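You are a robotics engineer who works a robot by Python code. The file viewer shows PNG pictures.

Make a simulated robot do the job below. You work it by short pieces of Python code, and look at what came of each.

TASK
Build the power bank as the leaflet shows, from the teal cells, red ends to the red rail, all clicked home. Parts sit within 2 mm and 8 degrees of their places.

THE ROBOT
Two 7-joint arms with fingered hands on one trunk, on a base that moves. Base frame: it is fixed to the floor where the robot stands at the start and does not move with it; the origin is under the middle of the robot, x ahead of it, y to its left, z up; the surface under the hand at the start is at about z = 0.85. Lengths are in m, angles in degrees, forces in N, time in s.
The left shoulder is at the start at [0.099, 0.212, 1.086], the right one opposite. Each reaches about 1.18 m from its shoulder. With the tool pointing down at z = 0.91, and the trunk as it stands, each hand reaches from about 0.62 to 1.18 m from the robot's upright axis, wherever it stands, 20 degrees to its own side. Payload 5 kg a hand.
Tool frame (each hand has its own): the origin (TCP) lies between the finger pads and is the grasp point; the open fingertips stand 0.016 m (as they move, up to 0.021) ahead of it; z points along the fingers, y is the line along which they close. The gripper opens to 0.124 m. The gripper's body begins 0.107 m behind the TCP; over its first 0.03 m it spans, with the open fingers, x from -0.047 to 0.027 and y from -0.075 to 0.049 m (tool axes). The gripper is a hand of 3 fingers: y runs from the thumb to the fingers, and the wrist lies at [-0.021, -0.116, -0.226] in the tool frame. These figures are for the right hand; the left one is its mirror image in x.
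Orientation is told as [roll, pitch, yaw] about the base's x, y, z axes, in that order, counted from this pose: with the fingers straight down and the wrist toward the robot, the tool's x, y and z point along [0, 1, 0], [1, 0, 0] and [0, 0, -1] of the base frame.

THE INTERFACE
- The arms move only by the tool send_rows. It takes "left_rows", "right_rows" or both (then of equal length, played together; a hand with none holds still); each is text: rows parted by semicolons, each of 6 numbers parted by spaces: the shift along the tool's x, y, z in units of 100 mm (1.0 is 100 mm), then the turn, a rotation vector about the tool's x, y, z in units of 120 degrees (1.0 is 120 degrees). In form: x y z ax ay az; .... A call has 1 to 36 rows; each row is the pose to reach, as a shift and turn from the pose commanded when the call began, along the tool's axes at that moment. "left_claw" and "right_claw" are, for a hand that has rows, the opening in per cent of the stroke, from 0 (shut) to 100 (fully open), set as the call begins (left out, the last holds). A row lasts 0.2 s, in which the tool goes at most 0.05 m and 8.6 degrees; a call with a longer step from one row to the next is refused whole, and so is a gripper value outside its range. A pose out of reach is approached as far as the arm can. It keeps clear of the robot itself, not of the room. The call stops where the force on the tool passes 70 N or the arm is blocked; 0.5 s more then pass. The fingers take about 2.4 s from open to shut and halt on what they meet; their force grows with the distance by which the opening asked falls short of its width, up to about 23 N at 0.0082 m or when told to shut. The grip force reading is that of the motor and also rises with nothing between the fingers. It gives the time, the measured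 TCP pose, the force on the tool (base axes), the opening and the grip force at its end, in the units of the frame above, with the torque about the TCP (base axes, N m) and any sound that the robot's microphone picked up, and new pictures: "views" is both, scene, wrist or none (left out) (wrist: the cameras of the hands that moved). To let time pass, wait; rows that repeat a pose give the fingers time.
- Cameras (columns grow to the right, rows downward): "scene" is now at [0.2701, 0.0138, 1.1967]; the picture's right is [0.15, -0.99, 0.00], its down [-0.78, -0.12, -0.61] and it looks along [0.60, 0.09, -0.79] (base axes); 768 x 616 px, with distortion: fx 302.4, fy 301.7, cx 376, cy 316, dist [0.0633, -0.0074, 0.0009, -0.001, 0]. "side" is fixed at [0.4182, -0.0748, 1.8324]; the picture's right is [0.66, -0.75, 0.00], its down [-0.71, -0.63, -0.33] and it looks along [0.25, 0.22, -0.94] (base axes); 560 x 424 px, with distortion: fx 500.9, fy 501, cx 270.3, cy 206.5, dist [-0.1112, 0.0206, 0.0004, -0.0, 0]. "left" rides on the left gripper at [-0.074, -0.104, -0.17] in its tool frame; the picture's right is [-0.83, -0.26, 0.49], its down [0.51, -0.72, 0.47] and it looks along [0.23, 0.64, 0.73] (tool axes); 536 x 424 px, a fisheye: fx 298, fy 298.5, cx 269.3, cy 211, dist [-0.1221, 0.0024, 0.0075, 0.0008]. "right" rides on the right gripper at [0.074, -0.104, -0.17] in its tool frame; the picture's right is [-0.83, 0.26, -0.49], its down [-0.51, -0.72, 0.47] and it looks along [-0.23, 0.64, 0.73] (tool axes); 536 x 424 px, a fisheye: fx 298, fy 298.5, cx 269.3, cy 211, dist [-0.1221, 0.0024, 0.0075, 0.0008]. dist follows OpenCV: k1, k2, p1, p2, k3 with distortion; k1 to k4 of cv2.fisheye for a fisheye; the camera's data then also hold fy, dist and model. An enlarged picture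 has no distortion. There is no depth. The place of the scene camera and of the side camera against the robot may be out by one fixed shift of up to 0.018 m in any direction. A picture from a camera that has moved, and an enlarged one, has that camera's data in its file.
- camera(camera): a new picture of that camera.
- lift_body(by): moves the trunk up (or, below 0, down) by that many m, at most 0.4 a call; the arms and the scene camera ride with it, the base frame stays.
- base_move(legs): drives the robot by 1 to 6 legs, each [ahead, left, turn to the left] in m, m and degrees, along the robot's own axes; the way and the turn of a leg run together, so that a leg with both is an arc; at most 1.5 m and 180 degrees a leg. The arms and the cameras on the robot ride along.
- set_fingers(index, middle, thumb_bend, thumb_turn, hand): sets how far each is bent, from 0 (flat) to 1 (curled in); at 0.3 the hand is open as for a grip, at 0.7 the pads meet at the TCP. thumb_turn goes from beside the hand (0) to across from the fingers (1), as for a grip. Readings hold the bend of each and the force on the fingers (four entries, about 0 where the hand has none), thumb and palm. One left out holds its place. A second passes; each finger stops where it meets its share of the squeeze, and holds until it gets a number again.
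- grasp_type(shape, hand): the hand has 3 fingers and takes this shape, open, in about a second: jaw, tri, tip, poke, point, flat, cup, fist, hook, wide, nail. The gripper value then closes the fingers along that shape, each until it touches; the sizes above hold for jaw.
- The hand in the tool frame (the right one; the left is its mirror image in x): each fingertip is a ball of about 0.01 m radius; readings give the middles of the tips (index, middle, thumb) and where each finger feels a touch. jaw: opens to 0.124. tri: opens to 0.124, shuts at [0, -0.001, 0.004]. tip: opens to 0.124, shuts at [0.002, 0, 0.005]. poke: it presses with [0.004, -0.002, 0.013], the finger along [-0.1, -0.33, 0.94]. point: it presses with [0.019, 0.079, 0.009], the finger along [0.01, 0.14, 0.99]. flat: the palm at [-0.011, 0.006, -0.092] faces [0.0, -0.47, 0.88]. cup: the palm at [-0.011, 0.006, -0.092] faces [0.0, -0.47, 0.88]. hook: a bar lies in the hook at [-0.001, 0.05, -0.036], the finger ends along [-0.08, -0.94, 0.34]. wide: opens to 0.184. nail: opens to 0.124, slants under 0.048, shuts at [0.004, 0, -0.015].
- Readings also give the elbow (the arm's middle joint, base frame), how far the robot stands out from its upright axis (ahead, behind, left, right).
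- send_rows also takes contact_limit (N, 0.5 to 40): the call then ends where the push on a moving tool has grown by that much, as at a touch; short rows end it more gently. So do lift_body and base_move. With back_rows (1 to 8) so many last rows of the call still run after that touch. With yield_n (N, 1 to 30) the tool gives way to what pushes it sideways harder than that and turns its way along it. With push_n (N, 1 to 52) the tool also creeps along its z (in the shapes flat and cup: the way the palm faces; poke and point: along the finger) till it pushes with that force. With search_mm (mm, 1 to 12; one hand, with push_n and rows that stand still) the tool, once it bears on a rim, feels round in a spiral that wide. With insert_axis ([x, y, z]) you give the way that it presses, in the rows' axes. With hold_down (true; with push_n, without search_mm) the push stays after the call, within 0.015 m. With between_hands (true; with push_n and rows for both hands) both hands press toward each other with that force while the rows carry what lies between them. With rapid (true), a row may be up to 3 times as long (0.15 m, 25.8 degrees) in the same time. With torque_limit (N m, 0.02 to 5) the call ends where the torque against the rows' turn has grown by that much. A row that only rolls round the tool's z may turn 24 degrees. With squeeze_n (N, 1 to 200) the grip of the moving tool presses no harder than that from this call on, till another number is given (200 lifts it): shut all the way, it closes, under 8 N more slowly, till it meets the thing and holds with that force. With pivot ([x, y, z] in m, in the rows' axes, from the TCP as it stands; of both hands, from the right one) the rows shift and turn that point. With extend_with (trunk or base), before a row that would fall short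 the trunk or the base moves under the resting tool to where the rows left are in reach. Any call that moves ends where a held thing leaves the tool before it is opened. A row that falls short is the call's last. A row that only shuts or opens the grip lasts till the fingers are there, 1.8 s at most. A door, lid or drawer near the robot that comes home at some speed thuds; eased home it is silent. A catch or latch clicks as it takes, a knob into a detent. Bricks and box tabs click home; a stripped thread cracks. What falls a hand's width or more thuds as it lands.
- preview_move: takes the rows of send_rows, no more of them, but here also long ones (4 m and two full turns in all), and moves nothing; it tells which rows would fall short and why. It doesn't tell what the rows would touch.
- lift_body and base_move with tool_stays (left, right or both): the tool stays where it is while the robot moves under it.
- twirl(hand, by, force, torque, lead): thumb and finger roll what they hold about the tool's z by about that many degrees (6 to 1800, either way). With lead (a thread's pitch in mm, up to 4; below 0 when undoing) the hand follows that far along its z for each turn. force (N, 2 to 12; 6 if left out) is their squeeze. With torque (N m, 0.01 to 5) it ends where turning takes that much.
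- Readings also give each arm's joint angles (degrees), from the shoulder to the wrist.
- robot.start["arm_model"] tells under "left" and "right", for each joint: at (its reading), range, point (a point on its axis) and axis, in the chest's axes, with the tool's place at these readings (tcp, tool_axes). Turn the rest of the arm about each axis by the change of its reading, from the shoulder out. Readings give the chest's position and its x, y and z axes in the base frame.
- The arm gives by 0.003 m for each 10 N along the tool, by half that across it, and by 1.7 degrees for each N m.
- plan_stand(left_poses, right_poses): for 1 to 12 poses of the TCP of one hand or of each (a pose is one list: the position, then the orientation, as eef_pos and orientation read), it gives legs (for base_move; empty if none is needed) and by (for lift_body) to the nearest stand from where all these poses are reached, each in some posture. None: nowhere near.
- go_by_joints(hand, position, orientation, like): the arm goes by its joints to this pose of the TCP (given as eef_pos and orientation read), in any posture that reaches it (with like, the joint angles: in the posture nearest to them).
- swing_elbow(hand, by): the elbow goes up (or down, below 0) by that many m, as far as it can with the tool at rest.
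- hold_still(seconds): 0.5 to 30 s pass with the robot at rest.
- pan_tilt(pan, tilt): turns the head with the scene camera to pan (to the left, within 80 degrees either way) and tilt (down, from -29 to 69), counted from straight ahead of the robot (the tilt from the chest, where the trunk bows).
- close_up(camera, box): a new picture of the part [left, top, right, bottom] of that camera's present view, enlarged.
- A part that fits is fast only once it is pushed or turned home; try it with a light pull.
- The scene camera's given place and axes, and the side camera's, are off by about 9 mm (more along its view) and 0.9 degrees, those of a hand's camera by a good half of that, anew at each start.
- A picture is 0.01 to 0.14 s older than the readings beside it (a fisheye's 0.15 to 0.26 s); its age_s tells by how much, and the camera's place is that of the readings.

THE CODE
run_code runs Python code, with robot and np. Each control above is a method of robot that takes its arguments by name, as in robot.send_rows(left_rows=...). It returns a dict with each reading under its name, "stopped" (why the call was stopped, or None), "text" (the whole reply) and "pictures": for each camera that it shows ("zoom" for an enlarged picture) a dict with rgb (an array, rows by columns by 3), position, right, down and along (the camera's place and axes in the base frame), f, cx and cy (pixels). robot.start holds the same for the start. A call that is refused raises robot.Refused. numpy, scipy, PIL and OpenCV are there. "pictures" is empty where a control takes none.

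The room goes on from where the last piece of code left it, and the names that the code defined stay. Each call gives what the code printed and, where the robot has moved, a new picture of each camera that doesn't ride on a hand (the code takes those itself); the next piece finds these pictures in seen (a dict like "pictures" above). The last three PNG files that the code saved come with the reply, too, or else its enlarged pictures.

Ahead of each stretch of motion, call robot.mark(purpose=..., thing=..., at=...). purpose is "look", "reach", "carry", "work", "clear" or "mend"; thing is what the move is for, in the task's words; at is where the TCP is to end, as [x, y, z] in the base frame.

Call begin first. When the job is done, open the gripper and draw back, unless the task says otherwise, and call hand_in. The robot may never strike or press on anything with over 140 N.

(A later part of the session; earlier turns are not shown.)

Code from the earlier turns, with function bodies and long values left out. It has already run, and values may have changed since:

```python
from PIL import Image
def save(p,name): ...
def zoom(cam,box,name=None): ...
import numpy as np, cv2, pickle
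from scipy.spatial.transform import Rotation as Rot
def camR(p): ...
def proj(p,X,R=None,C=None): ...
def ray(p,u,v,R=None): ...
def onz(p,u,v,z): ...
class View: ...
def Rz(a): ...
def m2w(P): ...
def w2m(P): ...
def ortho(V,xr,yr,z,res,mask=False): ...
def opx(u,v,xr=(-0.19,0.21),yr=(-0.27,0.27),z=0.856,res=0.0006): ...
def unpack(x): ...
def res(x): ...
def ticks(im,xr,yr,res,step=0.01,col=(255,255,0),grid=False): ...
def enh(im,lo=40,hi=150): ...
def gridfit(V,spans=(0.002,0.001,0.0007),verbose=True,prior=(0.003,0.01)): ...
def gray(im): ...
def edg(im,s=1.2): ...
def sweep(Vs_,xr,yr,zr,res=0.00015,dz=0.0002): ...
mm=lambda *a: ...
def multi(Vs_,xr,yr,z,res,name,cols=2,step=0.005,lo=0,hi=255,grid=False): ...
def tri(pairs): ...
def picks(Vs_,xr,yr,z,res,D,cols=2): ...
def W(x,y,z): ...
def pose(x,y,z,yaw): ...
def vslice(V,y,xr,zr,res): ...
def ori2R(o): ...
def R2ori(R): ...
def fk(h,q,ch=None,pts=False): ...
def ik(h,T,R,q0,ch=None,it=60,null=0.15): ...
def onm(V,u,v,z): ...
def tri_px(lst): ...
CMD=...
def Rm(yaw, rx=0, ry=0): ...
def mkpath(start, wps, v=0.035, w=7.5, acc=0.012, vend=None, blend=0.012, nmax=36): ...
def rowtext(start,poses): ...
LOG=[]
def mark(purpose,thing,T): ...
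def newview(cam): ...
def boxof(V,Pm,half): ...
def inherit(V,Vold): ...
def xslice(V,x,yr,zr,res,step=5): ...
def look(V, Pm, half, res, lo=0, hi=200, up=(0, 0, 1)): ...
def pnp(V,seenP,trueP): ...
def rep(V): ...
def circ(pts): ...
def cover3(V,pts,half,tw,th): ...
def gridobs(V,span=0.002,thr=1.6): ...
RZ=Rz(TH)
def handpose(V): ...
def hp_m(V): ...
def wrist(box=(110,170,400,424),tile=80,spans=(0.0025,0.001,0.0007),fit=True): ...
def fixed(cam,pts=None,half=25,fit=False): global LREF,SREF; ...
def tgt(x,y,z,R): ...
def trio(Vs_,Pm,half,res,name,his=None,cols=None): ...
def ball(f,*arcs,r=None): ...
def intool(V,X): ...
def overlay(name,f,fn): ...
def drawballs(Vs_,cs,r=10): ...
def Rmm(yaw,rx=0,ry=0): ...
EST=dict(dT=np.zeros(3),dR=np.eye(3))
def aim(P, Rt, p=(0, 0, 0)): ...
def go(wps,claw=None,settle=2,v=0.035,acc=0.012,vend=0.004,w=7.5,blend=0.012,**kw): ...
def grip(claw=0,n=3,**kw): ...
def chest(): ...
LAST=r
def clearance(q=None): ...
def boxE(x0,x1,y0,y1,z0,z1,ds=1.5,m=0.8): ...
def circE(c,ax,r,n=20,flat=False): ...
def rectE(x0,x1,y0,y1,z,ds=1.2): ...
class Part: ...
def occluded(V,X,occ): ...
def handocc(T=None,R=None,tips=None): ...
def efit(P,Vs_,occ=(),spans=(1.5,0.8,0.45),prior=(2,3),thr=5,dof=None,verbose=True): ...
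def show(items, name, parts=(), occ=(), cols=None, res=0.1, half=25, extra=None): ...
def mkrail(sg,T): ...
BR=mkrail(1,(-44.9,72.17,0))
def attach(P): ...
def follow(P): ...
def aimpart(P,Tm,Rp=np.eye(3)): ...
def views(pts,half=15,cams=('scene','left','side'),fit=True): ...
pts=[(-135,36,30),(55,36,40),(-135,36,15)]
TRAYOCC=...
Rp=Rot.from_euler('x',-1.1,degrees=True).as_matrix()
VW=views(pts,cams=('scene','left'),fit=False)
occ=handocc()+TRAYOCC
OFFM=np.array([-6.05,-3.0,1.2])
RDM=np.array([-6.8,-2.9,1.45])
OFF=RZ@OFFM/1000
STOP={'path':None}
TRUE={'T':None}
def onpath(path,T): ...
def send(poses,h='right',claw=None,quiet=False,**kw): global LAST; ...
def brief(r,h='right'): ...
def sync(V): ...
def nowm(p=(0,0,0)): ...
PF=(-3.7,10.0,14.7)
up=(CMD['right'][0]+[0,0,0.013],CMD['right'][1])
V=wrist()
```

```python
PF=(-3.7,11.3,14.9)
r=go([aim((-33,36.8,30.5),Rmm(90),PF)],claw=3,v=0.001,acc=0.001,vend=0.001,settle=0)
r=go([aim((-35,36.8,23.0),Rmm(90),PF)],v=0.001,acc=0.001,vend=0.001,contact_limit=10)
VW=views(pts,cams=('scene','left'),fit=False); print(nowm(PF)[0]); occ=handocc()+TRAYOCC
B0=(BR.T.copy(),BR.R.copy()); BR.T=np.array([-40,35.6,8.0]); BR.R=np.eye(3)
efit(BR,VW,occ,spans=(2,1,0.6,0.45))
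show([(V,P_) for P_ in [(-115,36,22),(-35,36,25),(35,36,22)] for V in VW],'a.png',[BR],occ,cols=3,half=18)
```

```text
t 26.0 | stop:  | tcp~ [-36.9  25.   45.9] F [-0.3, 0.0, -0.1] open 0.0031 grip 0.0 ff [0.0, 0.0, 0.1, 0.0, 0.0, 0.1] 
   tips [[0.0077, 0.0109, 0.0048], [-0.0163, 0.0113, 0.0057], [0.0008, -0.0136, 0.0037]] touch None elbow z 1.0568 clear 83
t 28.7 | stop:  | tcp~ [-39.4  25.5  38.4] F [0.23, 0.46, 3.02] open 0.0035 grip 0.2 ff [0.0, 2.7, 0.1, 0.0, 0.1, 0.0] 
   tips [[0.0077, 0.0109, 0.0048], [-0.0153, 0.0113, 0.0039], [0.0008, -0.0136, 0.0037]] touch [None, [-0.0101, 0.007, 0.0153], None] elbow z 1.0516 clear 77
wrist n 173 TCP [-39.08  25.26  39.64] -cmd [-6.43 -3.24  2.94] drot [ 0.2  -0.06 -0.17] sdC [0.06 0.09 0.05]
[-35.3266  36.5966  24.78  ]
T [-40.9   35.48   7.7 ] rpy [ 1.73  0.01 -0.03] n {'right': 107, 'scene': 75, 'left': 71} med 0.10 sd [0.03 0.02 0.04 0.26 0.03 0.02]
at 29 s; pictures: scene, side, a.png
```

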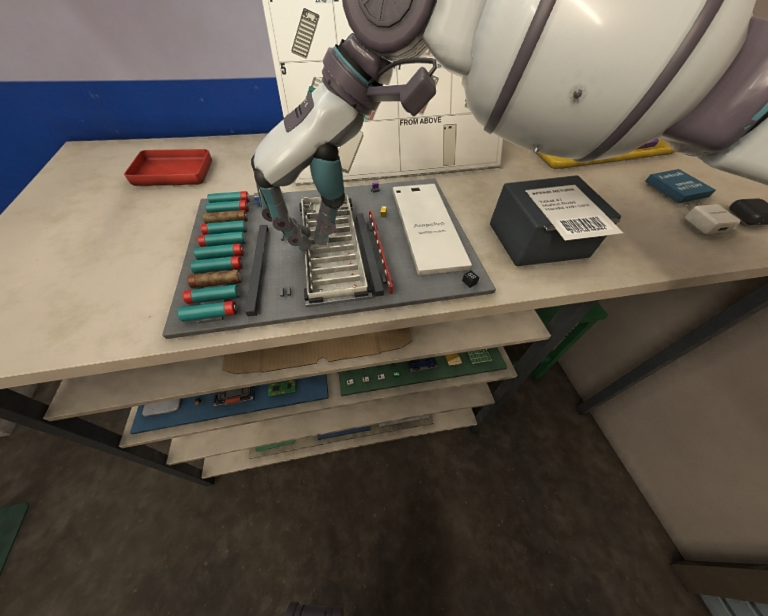

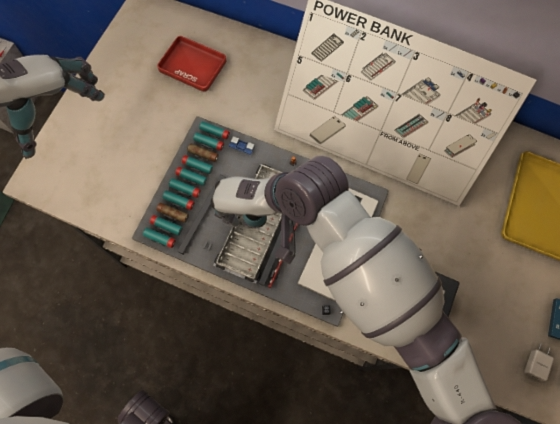

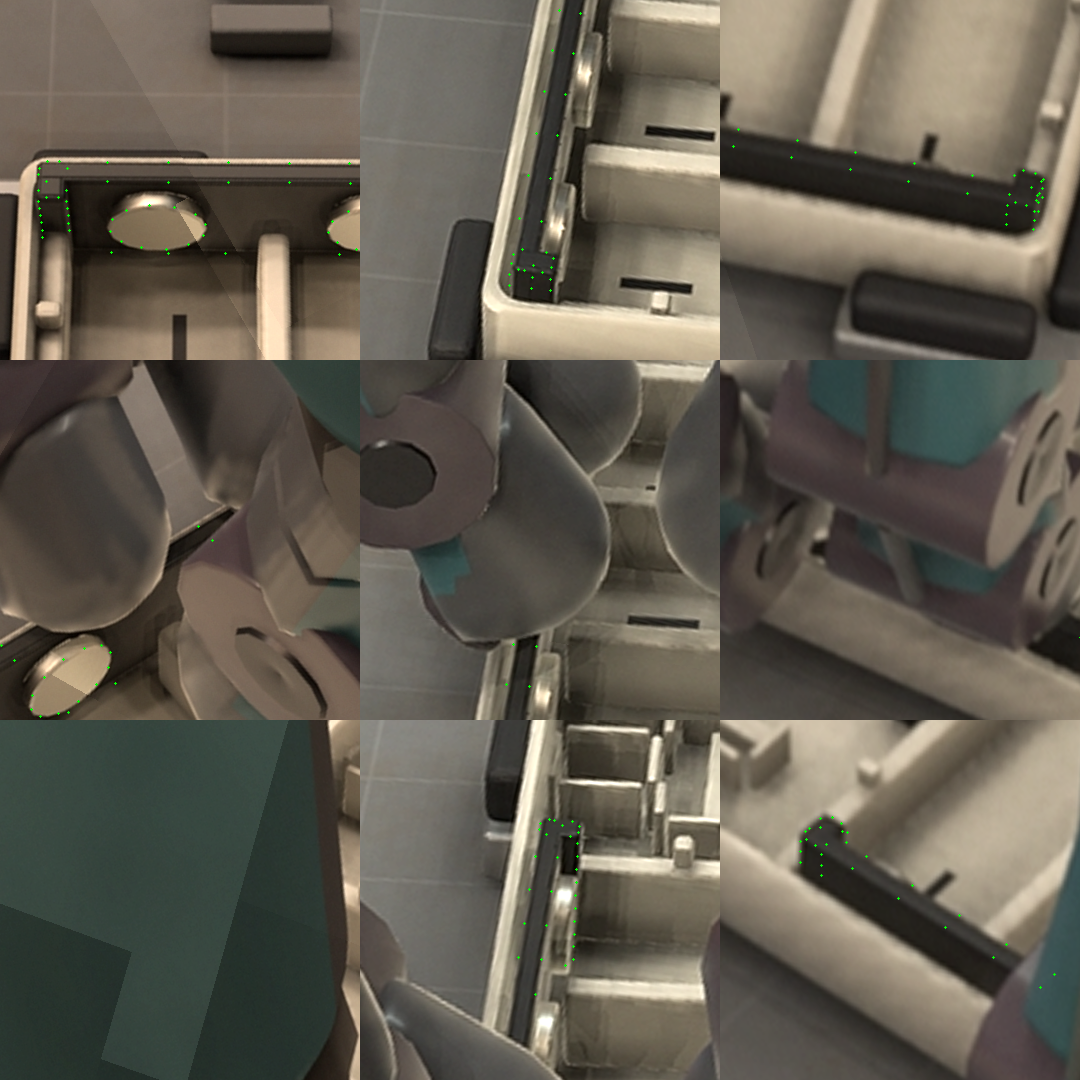

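```python
r=send([tuple(CMD['right'])]*5,push_n=14)
print(r['text'][-700:])
def tiny(): Image.fromarray(np.zeros((4,4,3),np.uint8)).save('a.png')
```

```text
t 30.2 | stop:  | tcp~ [-39.5  25.8  38.1] F [1.02, 2.15, 11.41] open 0.0035 grip 0.0 ff [0.2, 14.3, 0.1, 0.0, 0.1, 0.0] 
   tips [[0.0077, 0.0109, 0.0048], [-0.0155, 0.0092, 0.0036], [0.0008, -0.0136, 0.0037]] touch [None, [-0.0101, 0.006, 0.0147], None] elbow z 1.0492 clear 74
shape: jaw
right_bend: [0.69, 0.7, 0.69, 1.0]
right_finger forces: [0.2, 14.3, 0.1, 0.0, 0.1, 0.0]
right_fingertips: [[0.0077, 0.0109, 0.0048], [-0.0155, 0.0092, 0.0036], [0.0008, -0.0136, 0.0037]]
right_touch: [-, [-0.0101, 0.006, 0.0147], -]
right_joint angles: [120.9, 22.3, -79.2, 102.2, 105.8, -66.9, -31.9]
right_elbow: [0.5534, -0.3614, 1.0492]
right joints allow a turn about the tool's z of: [190.0, -150.0]
trunk travel left (down, up): [-0.274, 0.29]
robot x, y, heading: [-0.0, -0.0013, -0.0]
stands out: [0.745, 0.298, 0.774, 0.436]
chest position: [0.083, 0.0009, 1.0978]
chest axes: [[0.8075, 0.0001, -0.5899], [0.0, 1.0, 0.0001], [0.5899, -0.0001, 0.8075]]
head pan, tilt: [8.5, 52.5]
at 30 s; pictures: scene, side
```

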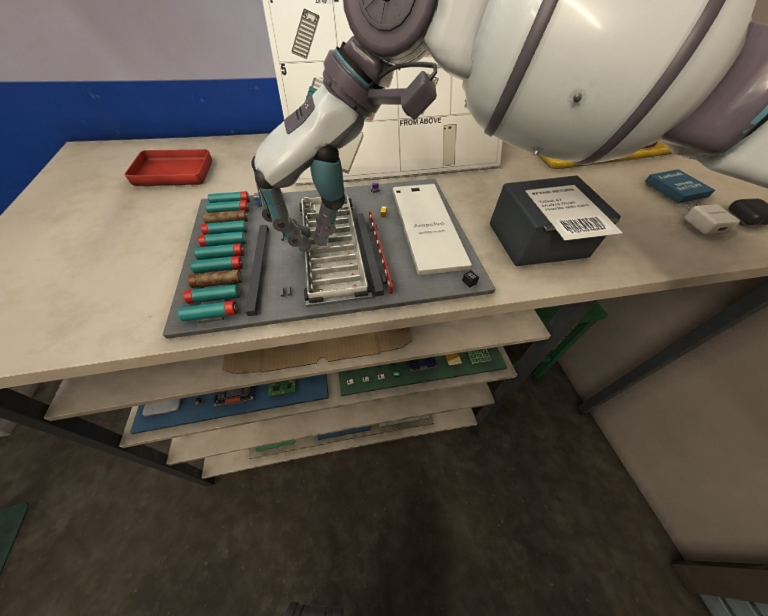

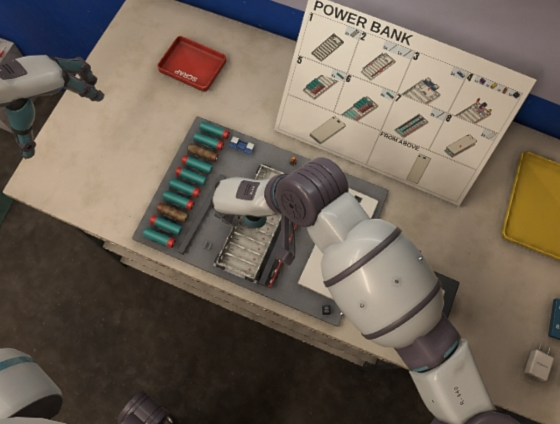

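```python
for l in LOG: 
    ks=[k for k in l[3] if not k.startswith(('left_','right_'))]
    print(l[3]['time_s'],[k for k in ks if k not in robot.start])
VW=views(pts,cams=('scene','left','side'),fit=True); print(nowm(PF)[0]); occ=handocc()+TRAYOCC
efit(BR,VW[:3],occ,spans=(1,0.6,0.45))
tp=nowm(np.array(LAST['right_touch'][1])*1000)[0]; print(tp)
show([(V,P_) for P_ in [(-30,34,27),(42,36,22)] for V in VW],'a.png',[BR],occ,cols=4,half=17,res=0.075,extra=[tp])
```

```text
4.7 ["right joints allow a turn about the tool's z of"]
8.6 ["right joints allow a turn about the tool's z of"]
10.3 ["right joints allow a turn about the tool's z of"]
13.0 ["right joints allow a turn about the tool's z of"]
15.3 ["right joints allow a turn about the tool's z of"]
16.4 ["right joints allow a turn about the tool's z of"]
18.1 ["right joints allow a turn about the tool's z of", 'stopped in row 6 (right hand)']
19.2 ["right joints allow a turn about the tool's z of"]
20.8 ["right joints allow a turn about the tool's z of", 'stopped in row 5 (right hand)']
22.4 ["right joints allow a turn about the tool's z of"]
23.4 ["right joints allow a turn about the tool's z of"]
24.8 ["right joints allow a turn about the tool's z of"]
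26.0 ["right joints allow a turn about the tool's z of"]
28.7 ["right joints allow a turn about the tool's z of"]
30.2 ["right joints allow a turn about the tool's z of"]
wrist n 171 TCP [-38.96  25.87  38.03] -cmd [-6.31 -2.63  1.12] drot [ 0.48 -0.41 -0.2 ] sdC [0.05 0.08 0.05]
scene moved [-1.19 -0.2   0.37] [ 0.012 -0.056  0.007] n 370
left moved [-1.07 -0.15  0.3 ] [ 0.012 -0.048  0.003] n 364
[-35.1149  37.2826  23.2529]
T [-41.04  35.29   7.77] rpy [ 1.44 -0.02  0.03] n {'right': 104, 'scene': 70, 'left': 71} med 0.07 sd [0.02 0.01 0.03 0.18 0.02 0.01]
[-28.7351  31.9582  23.4537]
at 30 s; pictures: a.png
```

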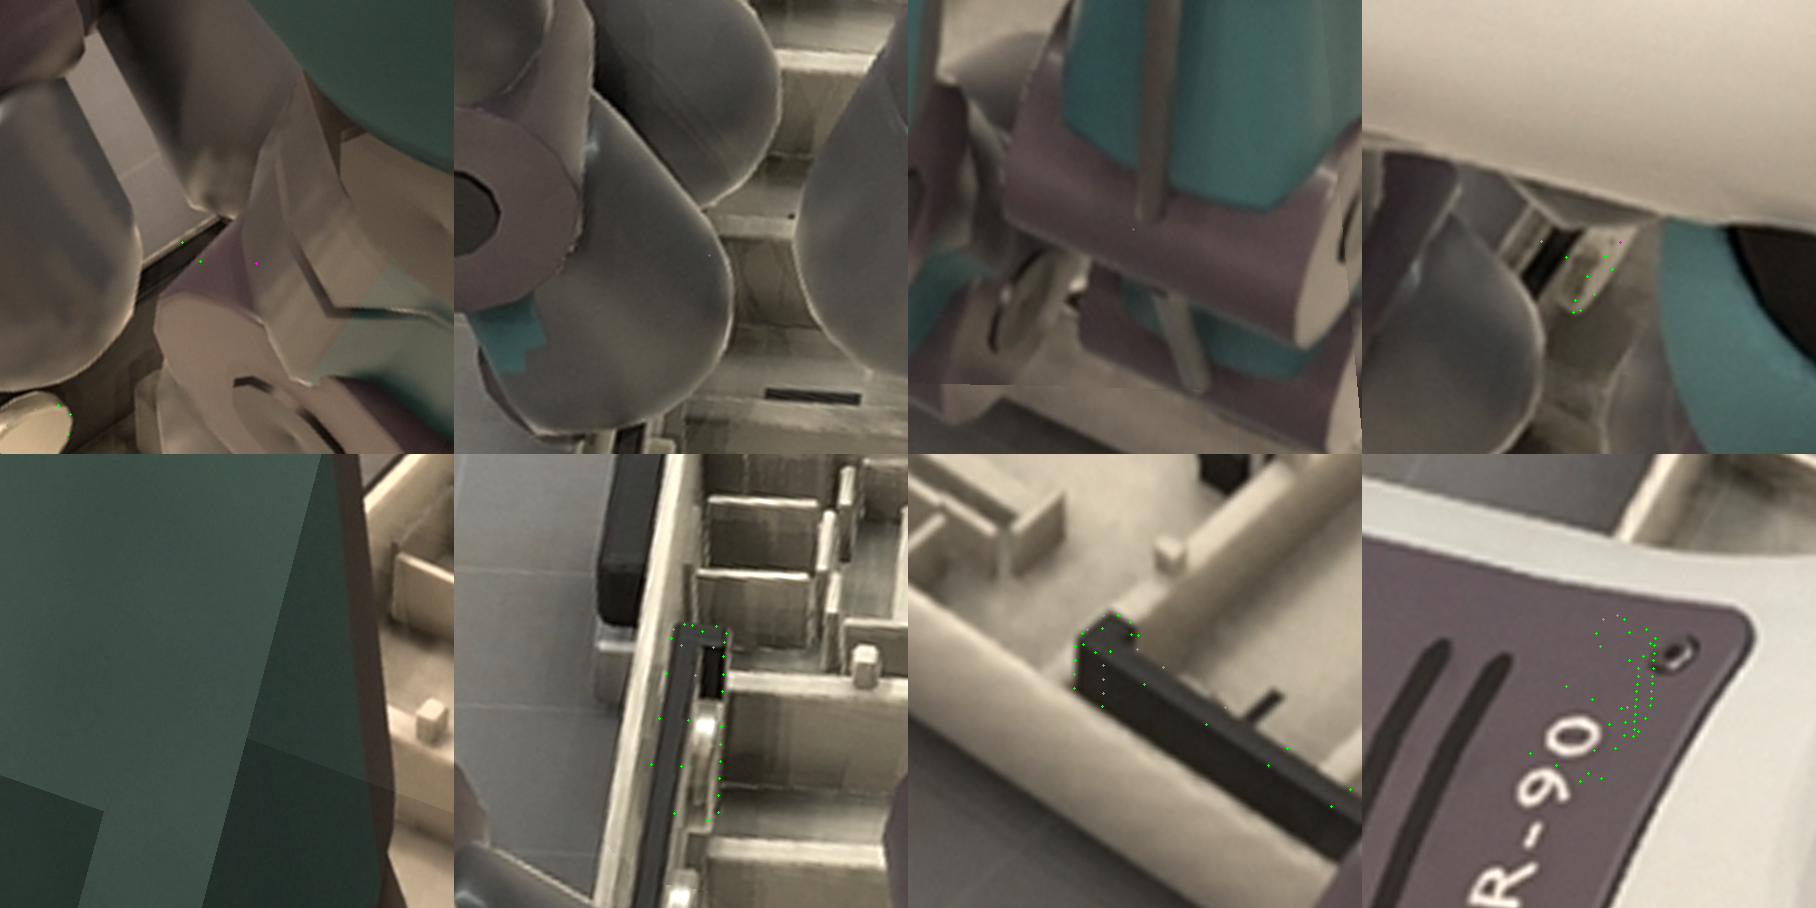

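```python
d=fixed('side',fit=True)
r=send([tuple(CMD['right'])]*4,push_n=24)
tiny()
```

```text
side moved [-0.07 -1.45 -0.7 ] [ 0.088 -0.011  0.014] n 301
t 31.5 | stop:  | tcp~ [-39.4  26.3  37.6] F [0.18, 2.03, 21.76] open 0.0033 grip 0.0 ff [5.4, 18.7, 0.1, 0.1, 0.1, 0.1] 
   tips [[0.0077, 0.0109, 0.0048], [-0.0155, 0.0092, 0.0036], [0.0008, -0.0136, 0.0037]] touch [[0.0081, 0.0107, 0.0137], [-0.0102, 0.0066, 0.0138], None] elbow z 1.0484 clear 73
at 32 s; pictures: scene, side
```

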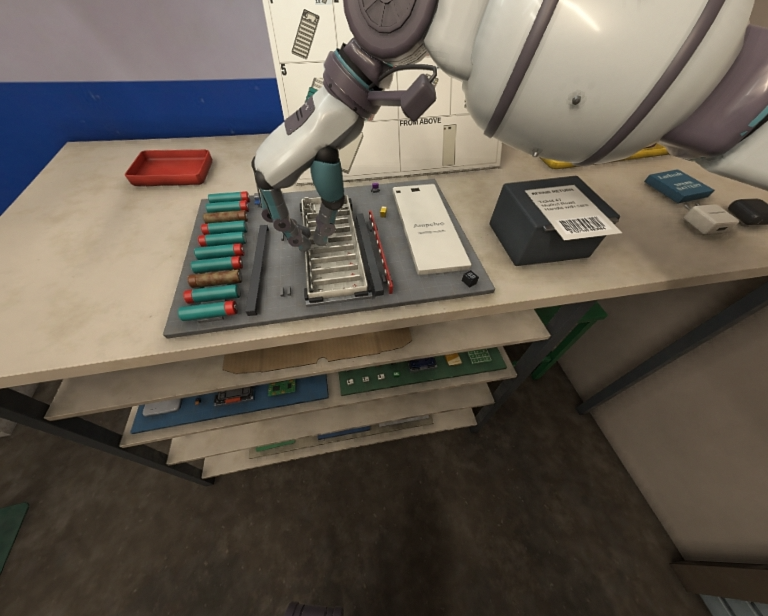

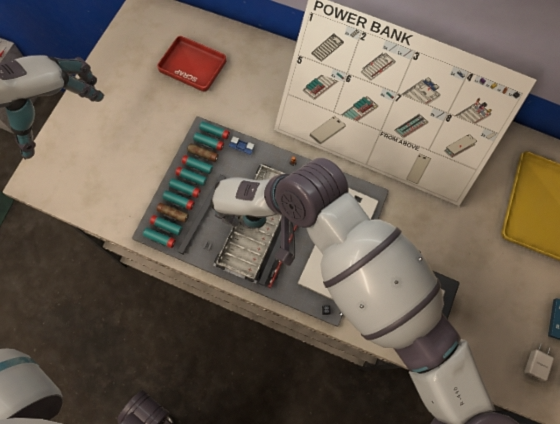

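```python
T,R=CMD['right']
r=send([(T,R)]*2+[(T+RZ@np.array([0.0004*k,0.0001*k,0]),R) for k in range(1,5)]+[(T+RZ@np.array([0.0016,0.0004,0]),R)]*2,push_n=4)
VW=views(pts,cams=('scene','left'),fit=True); print(nowm(PF)[0]); occ=handocc()+TRAYOCC
efit(BR,VW[:3],occ,spans=(1,0.6,0.45))
show([(V,P_) for P_ in [(-120,36,22)] for V in VW],'a.png',[BR],occ,cols=3,half=15,res=0.075)
```

```text
t 33.6 | stop:  | tcp~ [-37.3  25.7  38.3] F [-0.4, 1.56, 1.09] open 0.0052 grip 0.0 ff [0.1, 3.5, 0.1, 0.0, 0.1, 0.0] 
   tips [[0.0087, 0.0116, 0.0048], [-0.0158, 0.0131, 0.006], [0.0008, -0.0136, 0.0037]] touch [None, [-0.0194, 0.0095, 0.0141], None] elbow z 1.0484 clear 73
wrist n 172 TCP [-37.54  26.35  38.1 ] -cmd [-6.49 -2.55  1.  ] drot [ 0.21 -0.02 -0.12] sdC [0.06 0.09 0.05]
scene moved [ 0.89  0.44 -0.26] [-0.02   0.043  0.004] n 365
left moved [0.52 0.28 0.04] [-0.003  0.013  0.008] n 366
[-33.8135  37.6945  23.2466]
T [-40.83  35.3    7.93] rpy [ 3.81 -0.02 -0.04] n {'right': 108, 'scene': 79, 'left': 75} med 0.07 sd [0.02 0.01 0.03 0.19 0.03 0.01]
at 34 s; pictures: scene, side, a.png
```

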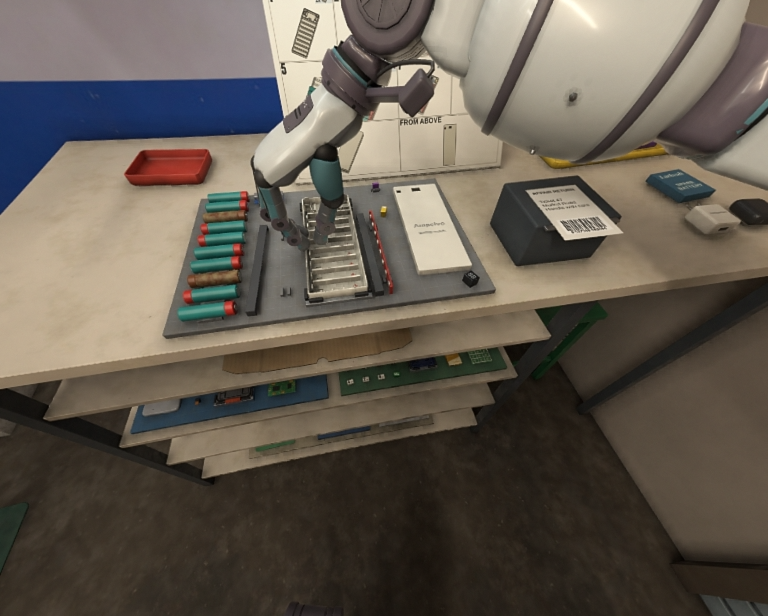

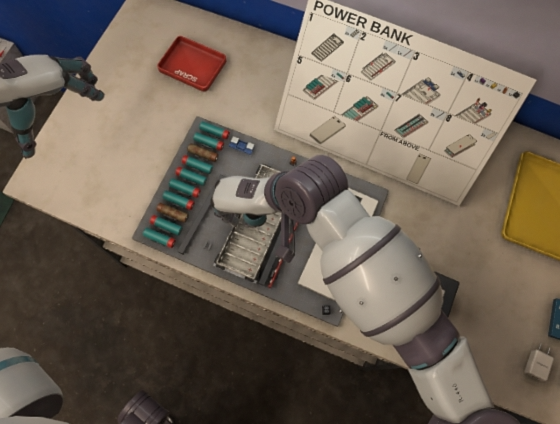

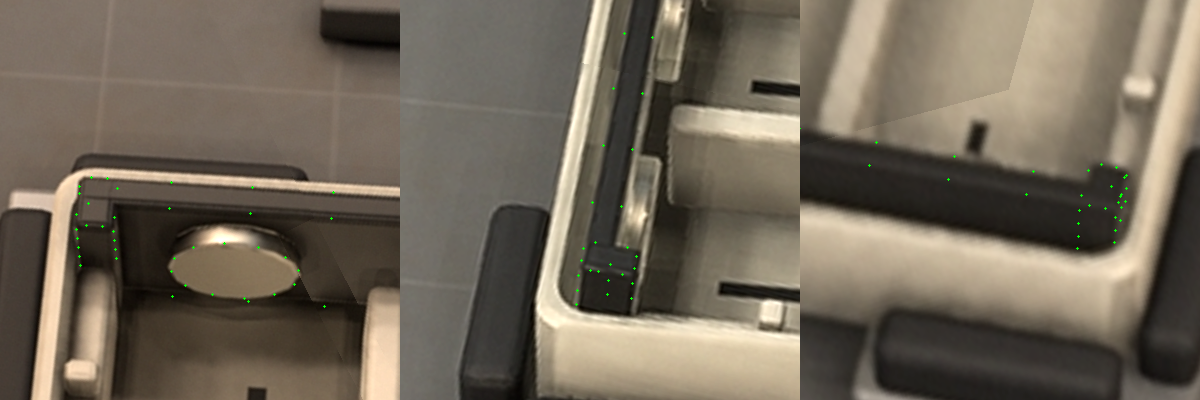

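```python
PJ=(0,-0.7,4.2)
mark('work','black rail',aim((-49.7,35.3,26.2),Rmm(90,4),PJ)[0])
up=(CMD['right'][0]+[0,0,0.004],CMD['right'][1])
r=go([up],settle=0,v=0.004,acc=0.004,vend=0.004,quiet=True)
r=go([aim((-49.7,35.3,38),Rmm(90,4),PJ),aim((-49.7,35.3,26.4),Rmm(90,4),PJ)],claw=8,v=0.004,acc=0.003,vend=0.0015,w=2,blend=0.002)
VW=views(pts,cams=('scene','left'),fit=True); print(nowm(PJ)[0]); occ=handocc()+TRAYOCC
efit(BR,VW[:3],occ,spans=(1,0.6,0.45))
show([(V,P_) for P_ in [(-45,36,24)] for V in VW],'a.png',[BR],occ,cols=3,half=25,res=0.1)
```

```text
t 36.7 | stop:  | tcp~ [-50.4  33.8  30.3] F [0.27, -0.31, -0.13] open 0.0096 grip 0.0 ff [0.0, 0.1, 0.0, 0.1, 0.0, 0.0] 
   tips [[0.0094, 0.0139, 0.0053], [-0.0146, 0.0136, 0.0053], [0.0001, -0.0148, 0.0046]] touch None elbow z 1.0289 clear 54
wrist n 136 TCP [-50.27  35.    29.7 ] -cmd [-6.62 -3.7   0.26] drot [ 0.05  0.13 -0.01] sdC [0.05 0.07 0.05]
scene moved [ 0.27 -0.18 -0.11] [ 0.006  0.011 -0.011] n 345
left moved [ 0.39 -0.23 -0.24] [ 0.002  0.021 -0.009] n 363
[-50.2757  34.6024  25.4624]
T [-41.17  35.23   8.76] rpy [0.96 0.48 0.24] n {'right': 95, 'scene': 97, 'left': 62} med 0.14 sd [0.03 0.03 0.05 0.21 0.03 0.02]
at 37 s; pictures: scene, side, a.png
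```

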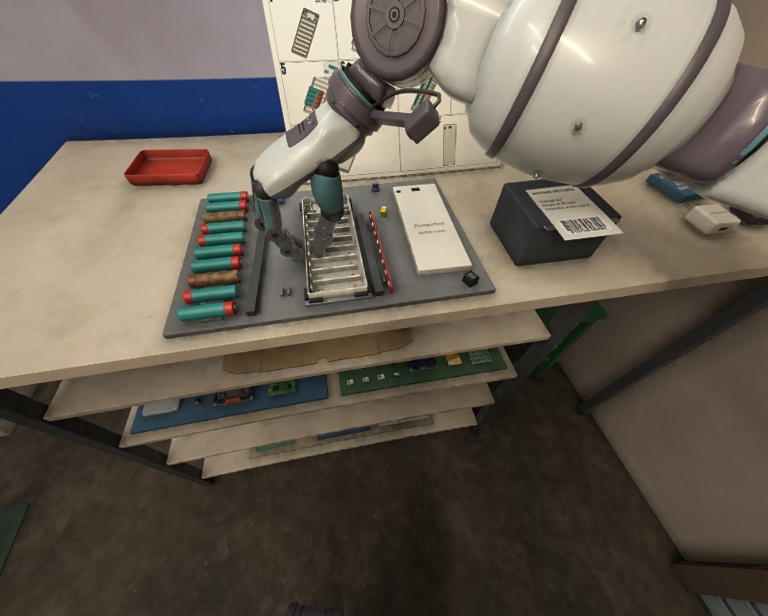

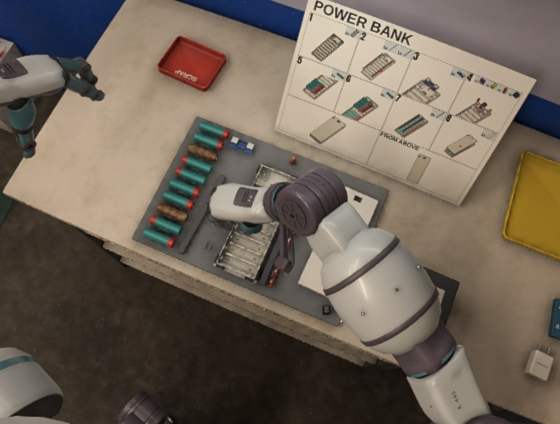

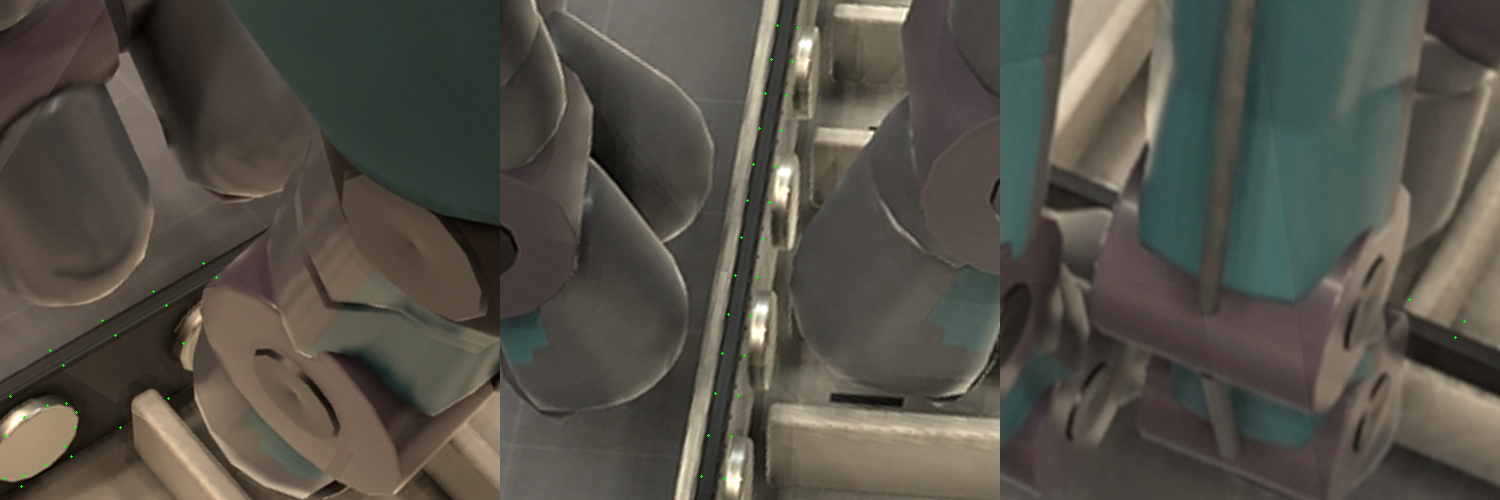

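```python
BR.T=np.array([-40.8,35.4,7.85]); BR.R=np.eye(3); efit(BR,VW[:3],occ,spans=(0.8,0.6,0.45))
r=go([aim((-49.2,35.9,26.6),Rmm(90,4),PJ)],claw=0,squeeze_n=8,v=0.001,acc=0.001,vend=0.001,settle=3)
T,R=CMD['right']
r=go([(T+[0,0,0.003],R)],v=0.001,acc=0.001,vend=0.001,contact_limit=3)
VW=views(pts,cams=('scene','left'),fit=False); print(nowm(PJ)[0]); occ=handocc()+TRAYOCC
BR.T=np.array([-40.8,35.4,10]); efit(BR,VW[:3],occ,spans=(2.5,1.2,0.6,0.45))
show([(V,P_) for P_ in [(-115,36,22),(35,36,22)] for V in VW],'a.png',[BR],occ,cols=3,half=18)
```

```text
T [-40.92  35.09   7.87] rpy [-1.57 -0.03 -0.03] n {'right': 100, 'scene': 210, 'left': 76} med 0.09 sd [0.02 0.01 0.03 0.14 0.02 0.01]
t 38.6 | stop:  | tcp~ [-49.2  35.3  29.8] F [-0.2, -0.82, 0.45] open 0.0018 grip 7.8 ff [3.7, 3.3, 0.1, 0.0, 7.0, 0.1] 
   tips [[0.0081, 0.009, 0.0034], [-0.0158, 0.0103, 0.0046], [0.0001, -0.011, 0.0024]] touch [[0.0077, 0.0018, 0.0059], [-0.0153, 0.0022, 0.0069], [-0.0004, -0.0034, 0.0054]] elbow z 1.0263 clear 54
t 40.0 | stop:  | tcp~ [-49.8  35.7  33.2] F [-0.02, -0.34, 0.11] open 0.0018 grip 8.6 ff [4.3, 2.5, 0.1, 0.1, 6.4, 0.0] 
   tips [[0.0081, 0.009, 0.0034], [-0.0158, 0.0103, 0.0046], [0.0001, -0.011, 0.0024]] touch [[0.0078, 0.0016, 0.0054], [-0.0165, 0.0021, 0.0059], [0.0008, -0.0025, 0.0052]] elbow z 1.0277 clear 55
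wrist n 135 TCP [-49.37  35.63  33.04] -cmd [-6.22 -3.67  0.41] drot [0.05 0.12 0.  ] sdC [0.05 0.07 0.06]
[-49.3805  35.2326  28.8048]
T [-40.62  35.12  11.44] rpy [-5.37  2.01 -0.38] n {'right': 109, 'scene': 201, 'left': 87} med 0.08 sd [0.02 0.01 0.03 0.16 0.02 0.01]
at 40 s; pictures: scene, side, a.png
```

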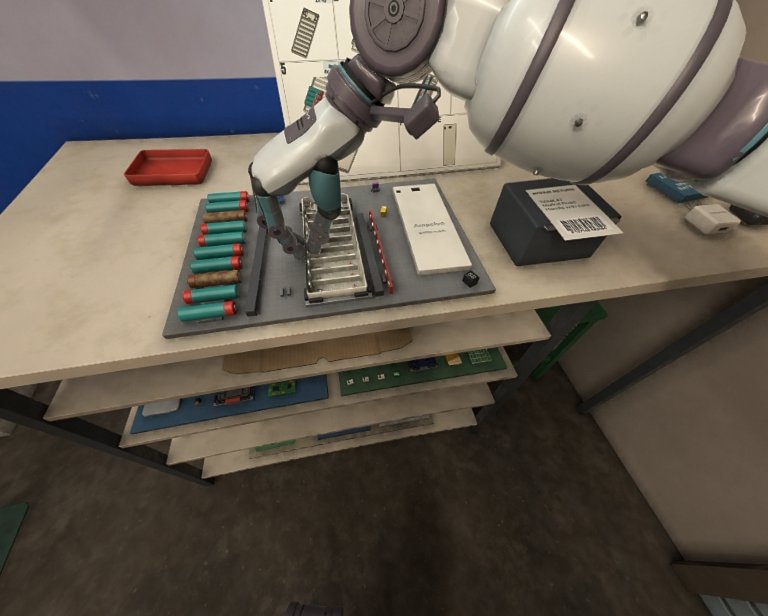

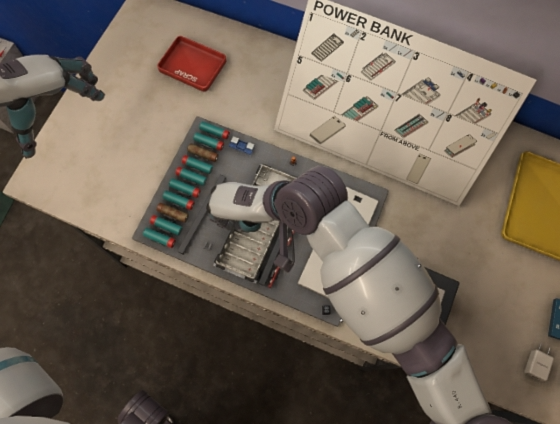

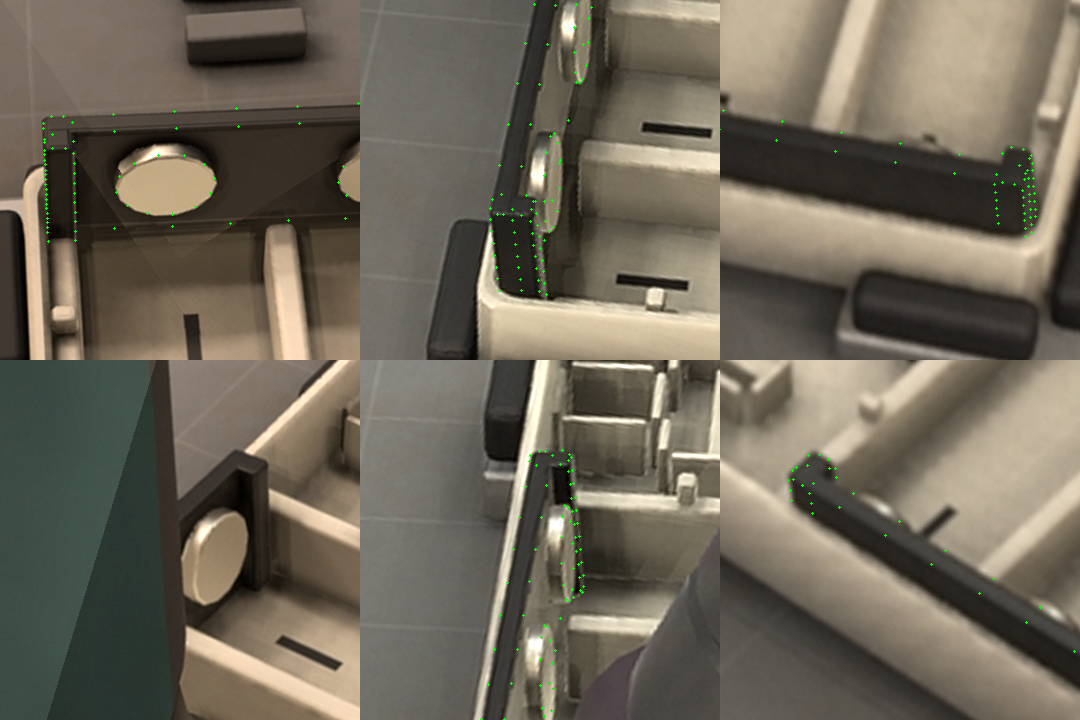

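```python
attach(BR)
Rp=Rot.from_euler('x',-2.5,degrees=True).as_matrix()
mark('work','black rail',aimpart(BR,(-40.1,35.5,8),Rp)[0])
r=go([aimpart(BR,(-40.0,35.7,15.0),Rp)],v=0.002,acc=0.001,vend=0.001,w=1.2,blend=0)
VW=views(pts,cams=('scene','left'),fit=False); follow(BR); print(BR.pose()); occ=handocc()+TRAYOCC
efit(BR,VW,occ,spans=(2,1,0.6,0.45))
show([(V,P_) for P_ in [(-115,36,22),(35,36,22)] for V in VW],'a.png',[BR],occ,cols=3,half=18)
```

```text
t 41.3 | stop:  | tcp~ [-48.9  32.8  35.7] F [0.22, 0.16, 0.06] open 0.0 grip 7.8 ff [3.8, 3.3, 0.0, 0.1, 7.3, 0.1] 
   tips [[0.0082, 0.0098, 0.0038], [-0.0158, 0.0103, 0.0046], [0.0, -0.0097, 0.0042]] touch [[0.0076, 0.0011, 0.0057], [-0.0159, 0.0011, 0.0055], [-0.0001, -0.0016, 0.0048]] elbow z 1.0224 clear 51
wrist n 135 TCP [-49.87  34.3   34.72] -cmd [-6.42 -3.8  -0.36] drot [-0.13  0.03 -0.29] sdC [0.05 0.07 0.06]
T [-40.38  34.81  13.43] rpy [-2.63  0.03 -0.29]
T [-39.95  34.7   13.41] rpy [-2.64 -0.58 -0.09] n {'right': 102, 'scene': 195, 'left': 94} med 0.10 sd [0.02 0.01 0.04 0.16 0.04 0.01]
at 41 s; pictures: scene, side, a.png
```

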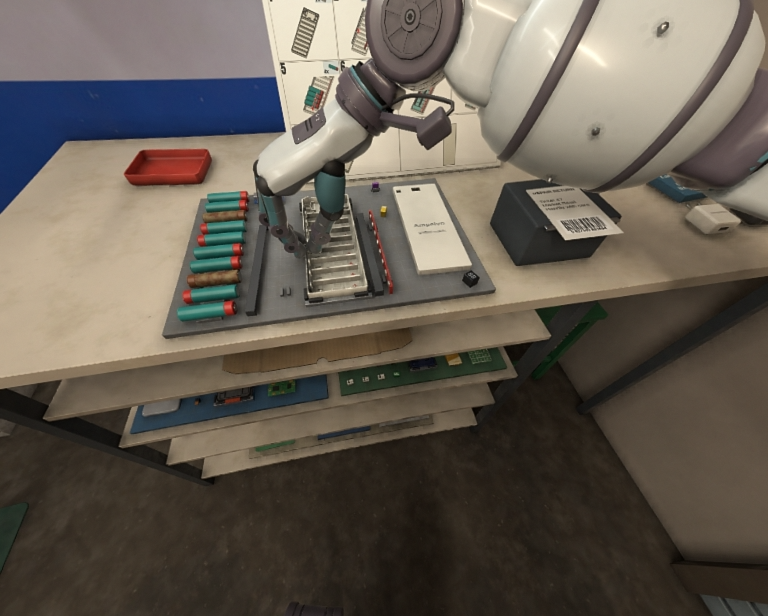

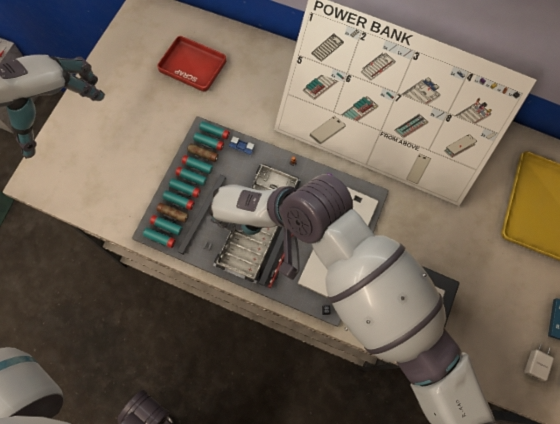

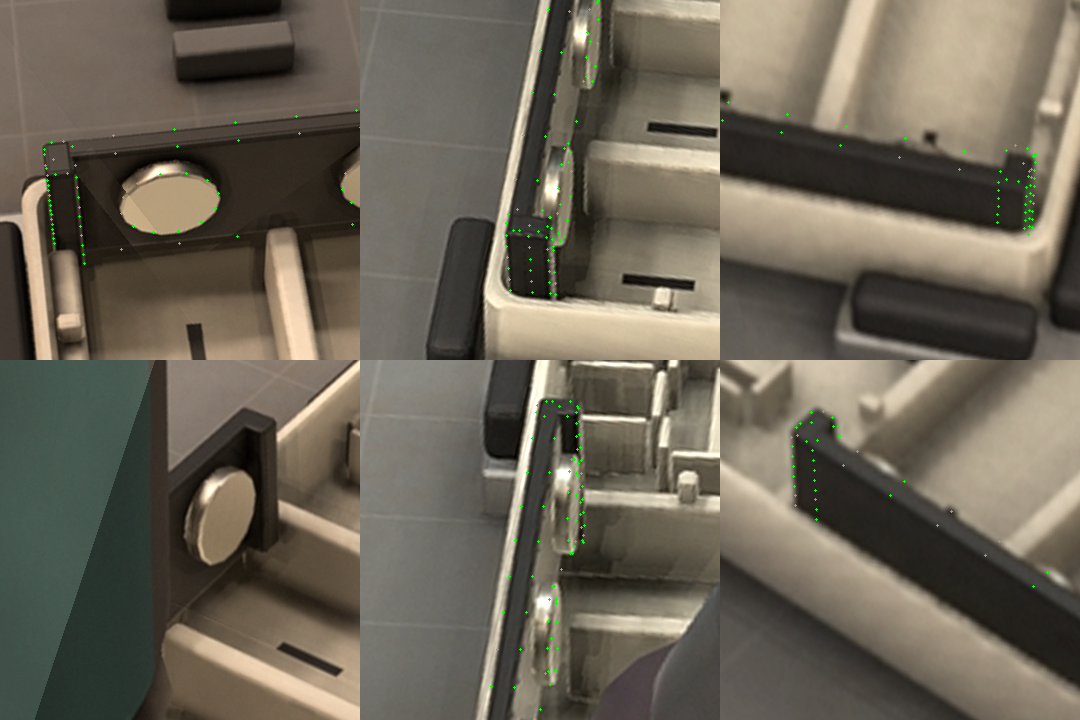

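```python
attach(BR); OFFM=np.array([-6.4,-3.75,0.0]); OFF=RZ@OFFM/1000
Rp=Rot.from_euler('x',-1.5,degrees=True).as_matrix()
r=go([aimpart(BR,(-40.0,35.6,12.0),Rp),aimpart(BR,(-40.0,35.6,8.6),Rp)],v=0.0015,acc=0.001,vend=0.001,w=1,blend=0,settle=0,contact_limit=12)
r=send([tuple(CMD['right'])]*5,push_n=14)
VW=views(pts,cams=('scene','left'),fit=True); follow(BR); print(BR.pose()); occ=handocc()+TRAYOCC
BR.T[2]=7.9; efit(BR,VW,occ,spans=(1,0.6,0.45))
show([(V,P_) for P_ in [(-115,36,22),(35,36,22)] for V in VW],'a.png',[BR],occ,cols=3,half=18)
```

```text
t 42.6 | stop:  | tcp~ [-48.8  34.6  29.6] F [0.8, -0.6, 0.3] open 0.0 grip 8.4 ff [3.4, 3.0, 0.1, 0.1, 7.6, 0.0] 
   tips [[0.0082, 0.0098, 0.0038], [-0.0158, 0.0103, 0.0046], [0.0004, -0.0102, 0.0041]] touch [[0.0078, 0.0022, 0.0062], [-0.0156, 0.0021, 0.0059], [0.0005, -0.0025, 0.005]] elbow z 1.0156 clear 42
t 43.8 | stop:  | tcp~ [-49.8  34.6  28.9] F [0.9, -3.14, 10.48] open 0.0001 grip 8.2 ff [5.0, 4.9, 0.1, 0.0, 13.4, 0.0] 
   tips [[0.008, 0.0077, 0.0036], [-0.016, 0.0091, 0.0049], [0.0004, -0.0102, 0.0041]] touch [[0.0073, 0.0022, 0.0051], [-0.0162, 0.0015, 0.0056], [-0.0014, -0.0034, 0.0047]] elbow z 1.0156 clear 41
wrist n 124 TCP [-49.75  35.41  28.21] -cmd [-6.47 -3.23 -0.75] drot [ 0.08 -0.16 -0.1 ] sdC [0.05 0.07 0.06]
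scene moved [-0.86 -0.76 -0.01] [ 0.037 -0.044  0.001] n 350
left moved [-0.83 -0.67  0.28] [ 0.023 -0.03  -0.001] n 372
T [-39.98  36.27   6.84] rpy [-1.42 -0.16 -0.1 ]
T [-39.92  36.03   7.8 ] rpy [-2.   -0.05 -0.01] n {'right': 98, 'scene': 182, 'left': 74} med 0.07 sd [0.02 0.01 0.03 0.16 0.02 0.01]
at 44 s; pictures: scene, side, a.png
```

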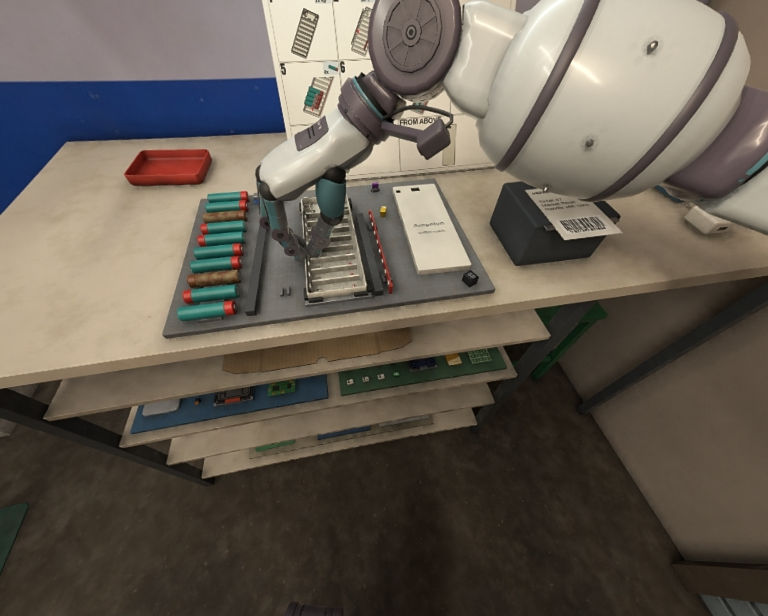

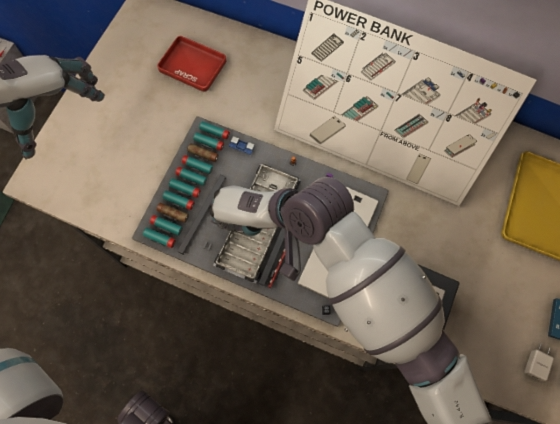

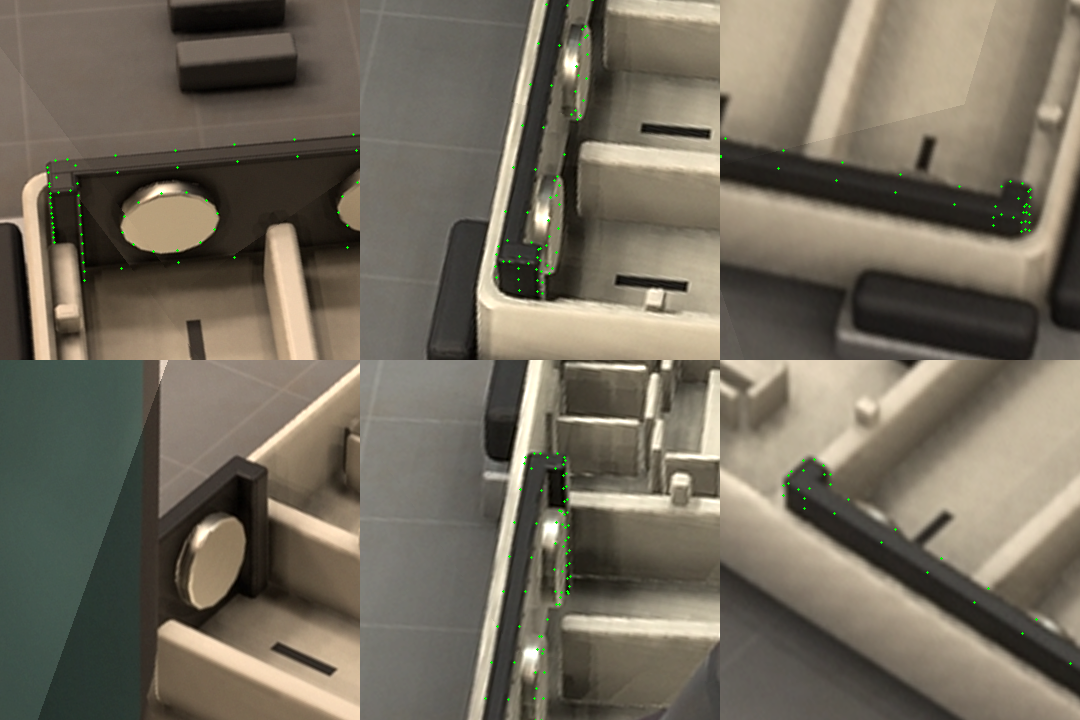

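```python
T,R=CMD['right']
r=go([(T+[0,0,0.003],R)],v=0.001,acc=0.001,vend=0.001,contact_limit=16)
V=wrist(); sync(V); print(nowm(PJ)[0]); s=fixed('scene',pts,12,fit=True); l=fixed('left',pts,12,fit=True); occ=handocc()+TRAYOCC
BR.T[2]=9; efit(BR,[V,s,l],occ,spans=(2,1,0.6,0.45)); tiny()
```

```text
t 45.2 | stop:  | tcp~ [-49.8  34.6  29.2] F [0.82, -2.84, 8.27] open 0.0 grip 8.1 ff [4.4, 4.0, 0.0, 0.0, 11.6, 0.0] 
   tips [[0.008, 0.0077, 0.0036], [-0.016, 0.0091, 0.0049], [0.0004, -0.0102, 0.0041]] touch [[0.0083, 0.0023, 0.0049], [-0.016, 0.0023, 0.0062], [-0.0006, -0.0029, 0.0049]] elbow z 1.0144 clear 42
wrist n 124 TCP [-49.8   35.47  28.34] -cmd [-6.53 -3.29 -2.82] drot [ 0.04 -0.11 -0.1 ] sdC [0.06 0.07 0.06]
[-49.6966  35.3552  24.0816]
scene moved [ 0.47  0.18 -0.17] [-0.008  0.023  0.006] n 352
left moved [0.29 0.19 0.07] [-0.003  0.003  0.002] n 370
T [-39.95  35.98   7.84] rpy [-2.16 -0.04 -0.  ] n {'right': 98, 'scene': 182, 'left': 71} med 0.07 sd [0.02 0.01 0.03 0.15 0.02 0.01]
at 45 s; pictures: scene, side
```

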